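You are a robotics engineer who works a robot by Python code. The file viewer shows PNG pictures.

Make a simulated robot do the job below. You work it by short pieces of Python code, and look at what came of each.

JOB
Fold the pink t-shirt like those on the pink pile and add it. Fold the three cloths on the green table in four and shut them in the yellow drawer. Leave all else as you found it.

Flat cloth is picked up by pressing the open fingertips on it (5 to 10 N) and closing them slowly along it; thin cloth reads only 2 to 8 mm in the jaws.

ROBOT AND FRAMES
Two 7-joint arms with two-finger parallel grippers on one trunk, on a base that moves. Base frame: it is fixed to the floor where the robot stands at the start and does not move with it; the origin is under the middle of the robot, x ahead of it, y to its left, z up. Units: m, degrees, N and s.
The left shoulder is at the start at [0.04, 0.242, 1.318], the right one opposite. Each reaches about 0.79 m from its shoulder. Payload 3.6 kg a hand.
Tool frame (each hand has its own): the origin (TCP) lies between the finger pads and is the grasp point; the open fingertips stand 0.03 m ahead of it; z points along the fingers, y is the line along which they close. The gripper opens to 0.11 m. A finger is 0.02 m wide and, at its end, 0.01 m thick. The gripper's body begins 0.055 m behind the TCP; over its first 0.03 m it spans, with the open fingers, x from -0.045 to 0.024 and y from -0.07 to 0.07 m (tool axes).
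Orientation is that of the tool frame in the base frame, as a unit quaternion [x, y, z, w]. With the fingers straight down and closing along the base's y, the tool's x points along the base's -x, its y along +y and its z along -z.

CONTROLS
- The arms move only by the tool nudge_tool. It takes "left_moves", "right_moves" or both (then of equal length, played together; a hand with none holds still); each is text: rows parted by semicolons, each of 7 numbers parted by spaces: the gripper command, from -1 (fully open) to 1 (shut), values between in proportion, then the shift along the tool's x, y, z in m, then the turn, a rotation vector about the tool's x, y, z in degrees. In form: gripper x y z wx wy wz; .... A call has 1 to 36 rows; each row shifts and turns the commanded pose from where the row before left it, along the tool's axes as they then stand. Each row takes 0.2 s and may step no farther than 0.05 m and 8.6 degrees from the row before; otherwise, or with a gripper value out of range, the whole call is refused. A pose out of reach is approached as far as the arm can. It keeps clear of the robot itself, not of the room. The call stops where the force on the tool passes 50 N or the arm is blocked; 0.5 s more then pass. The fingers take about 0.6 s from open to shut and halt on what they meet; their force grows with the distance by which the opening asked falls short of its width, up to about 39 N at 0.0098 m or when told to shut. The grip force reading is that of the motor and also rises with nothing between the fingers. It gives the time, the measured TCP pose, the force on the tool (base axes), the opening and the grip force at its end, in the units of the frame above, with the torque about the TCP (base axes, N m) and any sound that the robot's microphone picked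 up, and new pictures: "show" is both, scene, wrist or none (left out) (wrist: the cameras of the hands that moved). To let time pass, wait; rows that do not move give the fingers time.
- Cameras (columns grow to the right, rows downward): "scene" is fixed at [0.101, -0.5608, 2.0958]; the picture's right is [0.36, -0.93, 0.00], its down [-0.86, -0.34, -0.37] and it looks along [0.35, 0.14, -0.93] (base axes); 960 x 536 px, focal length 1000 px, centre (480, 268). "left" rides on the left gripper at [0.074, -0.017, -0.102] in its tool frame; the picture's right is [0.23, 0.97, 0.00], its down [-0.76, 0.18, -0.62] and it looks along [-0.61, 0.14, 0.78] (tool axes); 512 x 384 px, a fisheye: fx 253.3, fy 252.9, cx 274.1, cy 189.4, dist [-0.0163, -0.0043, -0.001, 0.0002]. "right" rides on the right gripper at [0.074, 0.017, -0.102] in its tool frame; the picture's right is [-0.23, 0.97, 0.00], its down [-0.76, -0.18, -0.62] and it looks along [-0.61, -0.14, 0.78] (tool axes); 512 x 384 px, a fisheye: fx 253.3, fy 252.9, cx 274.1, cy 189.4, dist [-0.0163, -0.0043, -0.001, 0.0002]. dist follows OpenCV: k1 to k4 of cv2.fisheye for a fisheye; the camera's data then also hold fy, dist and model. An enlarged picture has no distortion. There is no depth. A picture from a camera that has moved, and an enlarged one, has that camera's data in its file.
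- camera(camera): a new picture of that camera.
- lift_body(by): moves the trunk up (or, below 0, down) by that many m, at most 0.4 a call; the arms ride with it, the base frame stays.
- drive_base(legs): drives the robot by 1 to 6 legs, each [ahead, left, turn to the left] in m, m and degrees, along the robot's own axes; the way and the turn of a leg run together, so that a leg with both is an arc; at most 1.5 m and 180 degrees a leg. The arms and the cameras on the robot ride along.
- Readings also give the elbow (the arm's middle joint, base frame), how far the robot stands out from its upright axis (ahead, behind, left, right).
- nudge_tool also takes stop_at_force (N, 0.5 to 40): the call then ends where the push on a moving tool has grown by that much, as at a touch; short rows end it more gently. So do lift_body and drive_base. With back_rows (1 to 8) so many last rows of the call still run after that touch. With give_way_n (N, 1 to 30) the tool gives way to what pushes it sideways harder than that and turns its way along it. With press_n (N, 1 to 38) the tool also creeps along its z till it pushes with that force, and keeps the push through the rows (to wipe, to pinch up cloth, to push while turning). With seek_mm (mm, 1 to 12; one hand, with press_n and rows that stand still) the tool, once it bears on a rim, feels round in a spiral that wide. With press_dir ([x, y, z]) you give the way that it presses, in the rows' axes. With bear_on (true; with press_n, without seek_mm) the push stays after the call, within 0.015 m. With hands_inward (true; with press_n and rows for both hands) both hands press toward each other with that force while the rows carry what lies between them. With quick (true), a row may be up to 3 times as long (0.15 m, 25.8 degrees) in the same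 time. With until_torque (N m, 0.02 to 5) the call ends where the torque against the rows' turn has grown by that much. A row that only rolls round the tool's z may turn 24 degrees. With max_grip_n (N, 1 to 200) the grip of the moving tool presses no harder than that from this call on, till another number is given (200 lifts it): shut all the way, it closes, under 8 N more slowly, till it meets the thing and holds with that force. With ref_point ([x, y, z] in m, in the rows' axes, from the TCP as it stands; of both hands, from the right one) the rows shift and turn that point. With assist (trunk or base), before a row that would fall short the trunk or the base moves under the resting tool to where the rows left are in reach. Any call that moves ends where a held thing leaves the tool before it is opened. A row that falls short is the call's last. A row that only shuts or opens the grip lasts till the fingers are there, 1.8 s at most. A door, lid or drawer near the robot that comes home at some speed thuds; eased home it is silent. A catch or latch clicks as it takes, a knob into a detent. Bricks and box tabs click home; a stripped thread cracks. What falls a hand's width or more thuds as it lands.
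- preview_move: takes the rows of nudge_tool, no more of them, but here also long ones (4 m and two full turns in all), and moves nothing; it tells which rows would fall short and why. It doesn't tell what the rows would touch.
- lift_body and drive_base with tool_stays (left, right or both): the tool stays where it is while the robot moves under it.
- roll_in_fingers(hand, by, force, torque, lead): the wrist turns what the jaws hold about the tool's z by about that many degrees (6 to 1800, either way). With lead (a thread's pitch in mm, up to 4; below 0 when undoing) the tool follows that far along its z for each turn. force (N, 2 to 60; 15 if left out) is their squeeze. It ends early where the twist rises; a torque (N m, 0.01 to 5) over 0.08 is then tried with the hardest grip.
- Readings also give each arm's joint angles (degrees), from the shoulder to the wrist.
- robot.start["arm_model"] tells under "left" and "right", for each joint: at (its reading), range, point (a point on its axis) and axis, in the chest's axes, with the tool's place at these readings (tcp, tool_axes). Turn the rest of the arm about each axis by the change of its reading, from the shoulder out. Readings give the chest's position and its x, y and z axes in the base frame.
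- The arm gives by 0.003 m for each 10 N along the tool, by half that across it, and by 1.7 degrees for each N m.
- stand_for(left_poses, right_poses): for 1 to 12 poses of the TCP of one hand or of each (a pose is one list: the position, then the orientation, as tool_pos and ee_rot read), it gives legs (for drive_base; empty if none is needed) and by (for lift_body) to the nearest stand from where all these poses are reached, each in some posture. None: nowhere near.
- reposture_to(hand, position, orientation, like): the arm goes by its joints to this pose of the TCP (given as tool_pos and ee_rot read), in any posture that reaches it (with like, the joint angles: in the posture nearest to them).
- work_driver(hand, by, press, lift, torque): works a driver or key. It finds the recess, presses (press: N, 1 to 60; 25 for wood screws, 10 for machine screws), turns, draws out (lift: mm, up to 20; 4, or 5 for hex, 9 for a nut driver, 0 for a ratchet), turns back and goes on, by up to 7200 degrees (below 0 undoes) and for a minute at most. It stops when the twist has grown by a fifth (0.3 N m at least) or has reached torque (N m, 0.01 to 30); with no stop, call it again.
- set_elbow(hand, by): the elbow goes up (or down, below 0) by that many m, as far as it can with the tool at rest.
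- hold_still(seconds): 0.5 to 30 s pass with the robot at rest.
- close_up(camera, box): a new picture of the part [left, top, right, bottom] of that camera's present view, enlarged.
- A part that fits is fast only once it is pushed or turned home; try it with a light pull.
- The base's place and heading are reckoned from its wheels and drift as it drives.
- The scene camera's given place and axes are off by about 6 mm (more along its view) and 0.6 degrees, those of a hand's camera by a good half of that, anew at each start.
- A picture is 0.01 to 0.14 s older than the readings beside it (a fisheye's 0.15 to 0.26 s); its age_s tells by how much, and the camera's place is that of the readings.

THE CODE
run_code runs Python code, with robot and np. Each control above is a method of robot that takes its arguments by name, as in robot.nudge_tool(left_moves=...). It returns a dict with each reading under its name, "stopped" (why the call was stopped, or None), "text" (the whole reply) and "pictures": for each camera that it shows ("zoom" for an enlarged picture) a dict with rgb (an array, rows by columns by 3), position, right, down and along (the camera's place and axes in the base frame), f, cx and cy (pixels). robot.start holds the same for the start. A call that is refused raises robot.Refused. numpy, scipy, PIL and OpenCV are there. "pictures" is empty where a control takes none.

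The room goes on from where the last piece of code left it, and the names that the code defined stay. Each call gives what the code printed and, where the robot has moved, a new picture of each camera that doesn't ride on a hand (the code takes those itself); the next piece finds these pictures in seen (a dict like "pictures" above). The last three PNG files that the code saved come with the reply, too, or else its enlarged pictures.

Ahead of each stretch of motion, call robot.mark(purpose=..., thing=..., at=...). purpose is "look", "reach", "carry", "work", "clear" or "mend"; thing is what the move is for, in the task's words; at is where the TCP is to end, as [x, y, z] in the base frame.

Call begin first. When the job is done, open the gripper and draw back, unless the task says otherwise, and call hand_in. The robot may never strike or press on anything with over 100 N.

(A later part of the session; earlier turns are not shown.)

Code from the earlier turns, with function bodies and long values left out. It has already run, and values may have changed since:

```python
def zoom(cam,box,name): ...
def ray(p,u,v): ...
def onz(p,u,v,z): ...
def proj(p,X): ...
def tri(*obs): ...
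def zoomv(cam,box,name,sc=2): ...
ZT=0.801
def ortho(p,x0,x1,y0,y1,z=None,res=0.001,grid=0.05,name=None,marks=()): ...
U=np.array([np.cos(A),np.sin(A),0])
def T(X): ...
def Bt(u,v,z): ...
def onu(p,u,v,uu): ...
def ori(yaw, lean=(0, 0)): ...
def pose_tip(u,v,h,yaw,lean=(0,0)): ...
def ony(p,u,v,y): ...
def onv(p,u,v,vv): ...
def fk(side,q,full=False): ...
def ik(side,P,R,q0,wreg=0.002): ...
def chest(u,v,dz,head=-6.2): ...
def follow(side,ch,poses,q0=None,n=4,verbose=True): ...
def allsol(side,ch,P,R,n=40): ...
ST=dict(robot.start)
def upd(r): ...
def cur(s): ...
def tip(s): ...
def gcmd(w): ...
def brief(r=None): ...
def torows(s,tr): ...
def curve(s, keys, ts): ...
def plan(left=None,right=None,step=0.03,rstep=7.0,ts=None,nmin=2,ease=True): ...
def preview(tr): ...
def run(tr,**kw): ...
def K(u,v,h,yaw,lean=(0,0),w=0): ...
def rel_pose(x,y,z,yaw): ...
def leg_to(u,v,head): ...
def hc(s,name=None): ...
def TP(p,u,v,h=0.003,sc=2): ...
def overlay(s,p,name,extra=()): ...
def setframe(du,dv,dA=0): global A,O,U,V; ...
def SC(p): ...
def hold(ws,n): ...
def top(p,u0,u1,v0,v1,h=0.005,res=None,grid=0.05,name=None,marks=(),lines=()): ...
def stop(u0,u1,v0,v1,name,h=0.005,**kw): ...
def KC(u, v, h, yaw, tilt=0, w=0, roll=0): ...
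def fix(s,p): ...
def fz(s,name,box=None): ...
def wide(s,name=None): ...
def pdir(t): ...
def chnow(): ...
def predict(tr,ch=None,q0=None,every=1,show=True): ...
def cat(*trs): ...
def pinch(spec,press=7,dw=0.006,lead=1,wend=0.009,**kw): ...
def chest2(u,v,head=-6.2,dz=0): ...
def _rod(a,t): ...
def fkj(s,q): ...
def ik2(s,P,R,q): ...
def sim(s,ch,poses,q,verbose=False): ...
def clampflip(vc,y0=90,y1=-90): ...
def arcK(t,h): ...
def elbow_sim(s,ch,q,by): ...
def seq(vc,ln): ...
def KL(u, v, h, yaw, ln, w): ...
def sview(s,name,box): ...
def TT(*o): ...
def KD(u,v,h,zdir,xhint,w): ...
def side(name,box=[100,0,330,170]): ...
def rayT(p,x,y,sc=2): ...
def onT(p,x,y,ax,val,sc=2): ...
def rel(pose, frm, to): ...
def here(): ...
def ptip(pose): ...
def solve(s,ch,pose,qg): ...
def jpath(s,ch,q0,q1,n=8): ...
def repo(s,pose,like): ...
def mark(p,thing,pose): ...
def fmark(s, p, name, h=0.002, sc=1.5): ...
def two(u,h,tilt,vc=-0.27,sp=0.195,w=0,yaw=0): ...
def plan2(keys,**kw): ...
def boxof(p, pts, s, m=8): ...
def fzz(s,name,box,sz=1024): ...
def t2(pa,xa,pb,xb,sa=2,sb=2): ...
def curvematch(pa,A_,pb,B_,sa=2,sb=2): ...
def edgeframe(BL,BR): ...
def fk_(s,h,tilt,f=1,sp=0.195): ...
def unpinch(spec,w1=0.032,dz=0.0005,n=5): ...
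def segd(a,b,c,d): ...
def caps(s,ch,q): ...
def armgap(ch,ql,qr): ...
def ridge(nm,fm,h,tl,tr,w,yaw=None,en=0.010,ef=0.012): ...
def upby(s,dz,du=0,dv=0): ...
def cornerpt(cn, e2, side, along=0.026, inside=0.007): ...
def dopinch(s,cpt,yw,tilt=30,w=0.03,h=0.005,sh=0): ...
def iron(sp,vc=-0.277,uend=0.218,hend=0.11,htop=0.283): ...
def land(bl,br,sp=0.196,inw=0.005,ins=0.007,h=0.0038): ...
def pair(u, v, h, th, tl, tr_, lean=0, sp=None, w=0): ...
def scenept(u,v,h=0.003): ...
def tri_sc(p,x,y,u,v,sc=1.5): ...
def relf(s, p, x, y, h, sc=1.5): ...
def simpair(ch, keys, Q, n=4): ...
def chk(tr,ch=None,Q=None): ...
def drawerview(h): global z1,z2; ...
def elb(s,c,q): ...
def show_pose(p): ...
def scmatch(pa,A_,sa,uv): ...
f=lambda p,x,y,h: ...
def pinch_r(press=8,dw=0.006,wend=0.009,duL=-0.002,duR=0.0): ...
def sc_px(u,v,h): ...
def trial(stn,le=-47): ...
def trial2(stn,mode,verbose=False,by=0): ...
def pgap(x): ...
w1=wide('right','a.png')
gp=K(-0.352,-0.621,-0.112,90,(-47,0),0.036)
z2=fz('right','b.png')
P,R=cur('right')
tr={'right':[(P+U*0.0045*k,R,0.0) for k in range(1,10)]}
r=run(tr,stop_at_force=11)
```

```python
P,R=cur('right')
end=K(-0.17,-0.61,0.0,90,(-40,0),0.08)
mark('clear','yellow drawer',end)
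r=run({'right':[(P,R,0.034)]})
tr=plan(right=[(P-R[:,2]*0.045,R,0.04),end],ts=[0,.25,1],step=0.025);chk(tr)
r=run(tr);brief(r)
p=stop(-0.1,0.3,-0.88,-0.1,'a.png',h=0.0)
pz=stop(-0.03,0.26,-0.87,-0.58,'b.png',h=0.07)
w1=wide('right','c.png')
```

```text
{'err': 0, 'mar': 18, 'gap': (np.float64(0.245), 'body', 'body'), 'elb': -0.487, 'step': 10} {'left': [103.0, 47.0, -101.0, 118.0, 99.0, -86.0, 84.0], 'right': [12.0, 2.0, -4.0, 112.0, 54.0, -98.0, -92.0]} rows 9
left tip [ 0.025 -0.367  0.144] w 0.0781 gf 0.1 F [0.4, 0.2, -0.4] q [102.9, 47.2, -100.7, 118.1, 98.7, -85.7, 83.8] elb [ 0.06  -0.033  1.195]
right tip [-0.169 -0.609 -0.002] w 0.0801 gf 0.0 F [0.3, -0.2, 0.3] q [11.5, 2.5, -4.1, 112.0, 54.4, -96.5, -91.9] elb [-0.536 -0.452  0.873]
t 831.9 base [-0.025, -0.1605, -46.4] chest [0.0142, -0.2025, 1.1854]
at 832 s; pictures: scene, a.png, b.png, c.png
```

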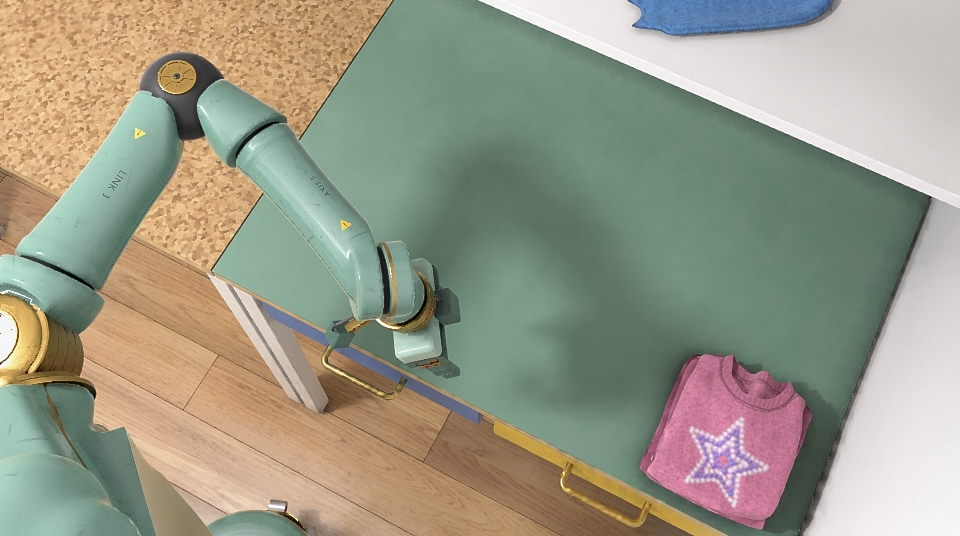

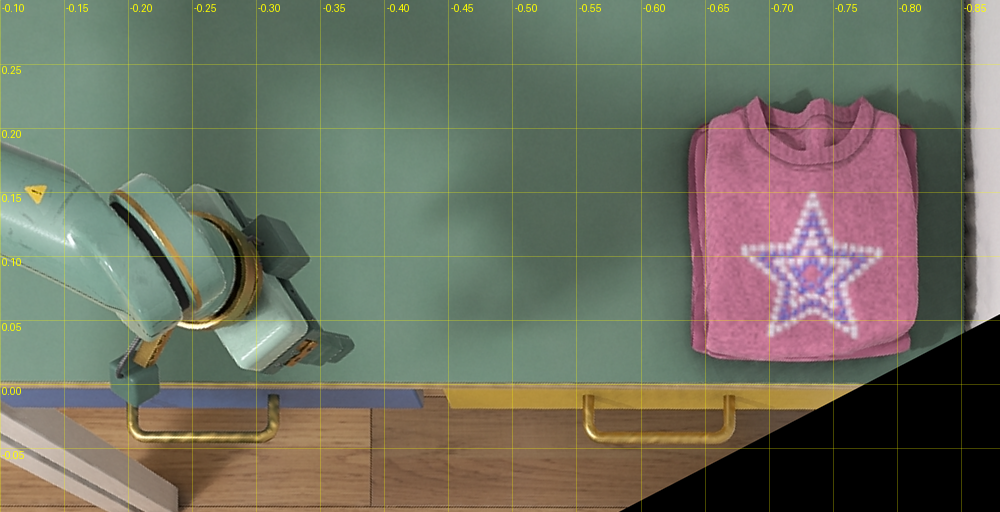

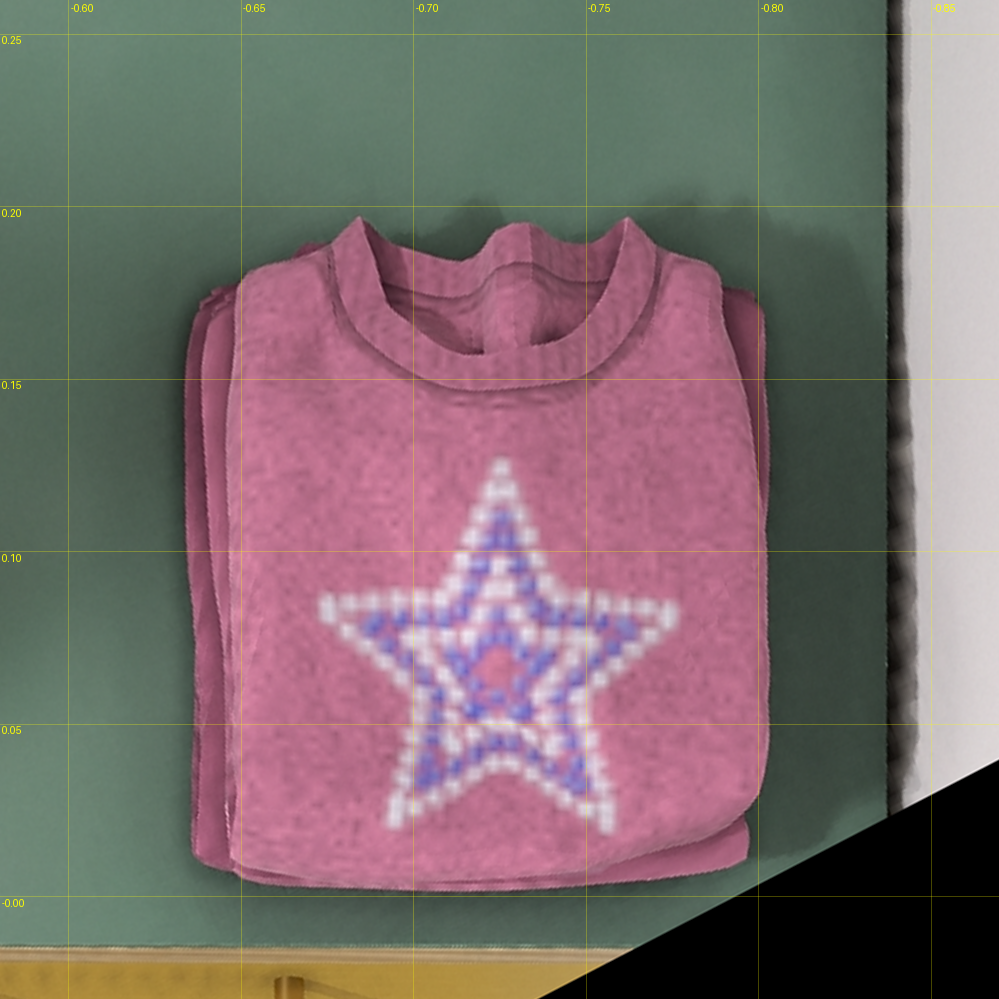

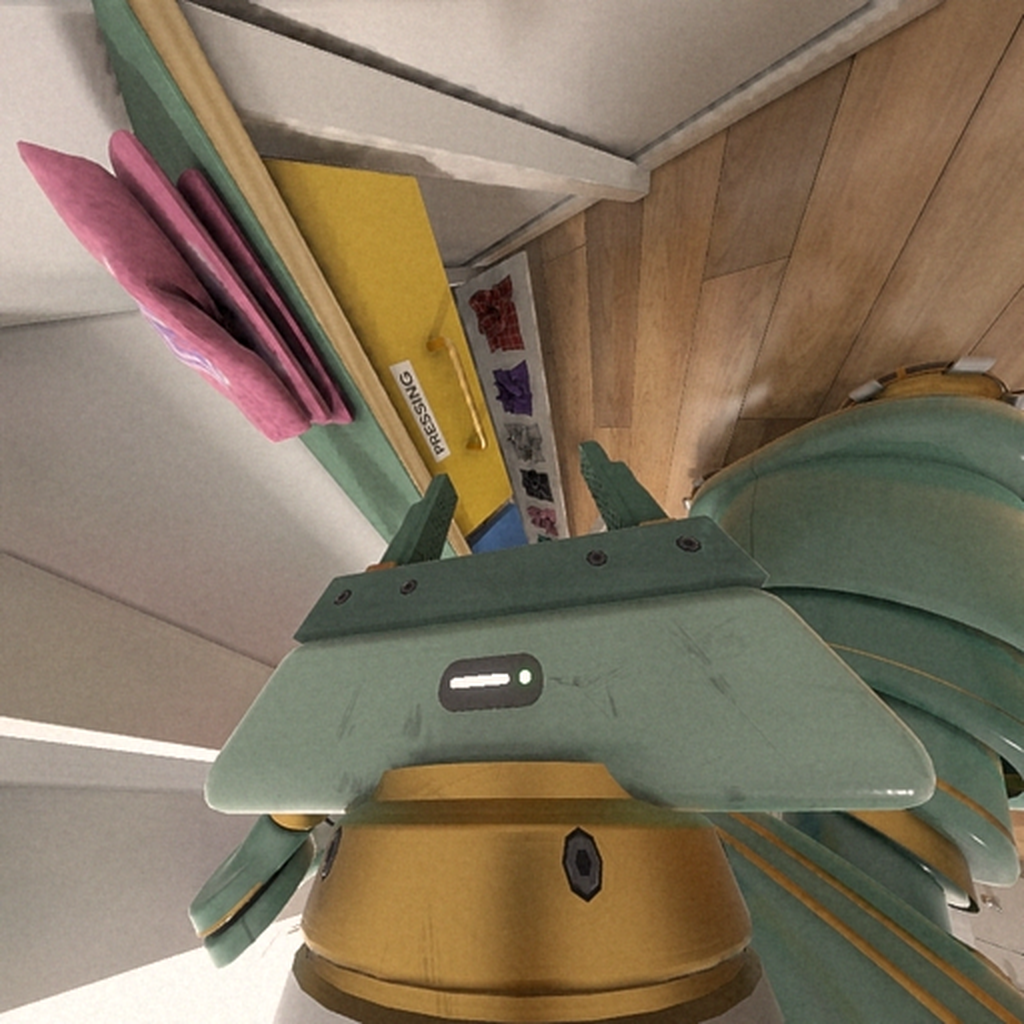

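Request:
hand_in()

```text
Handed in.
```

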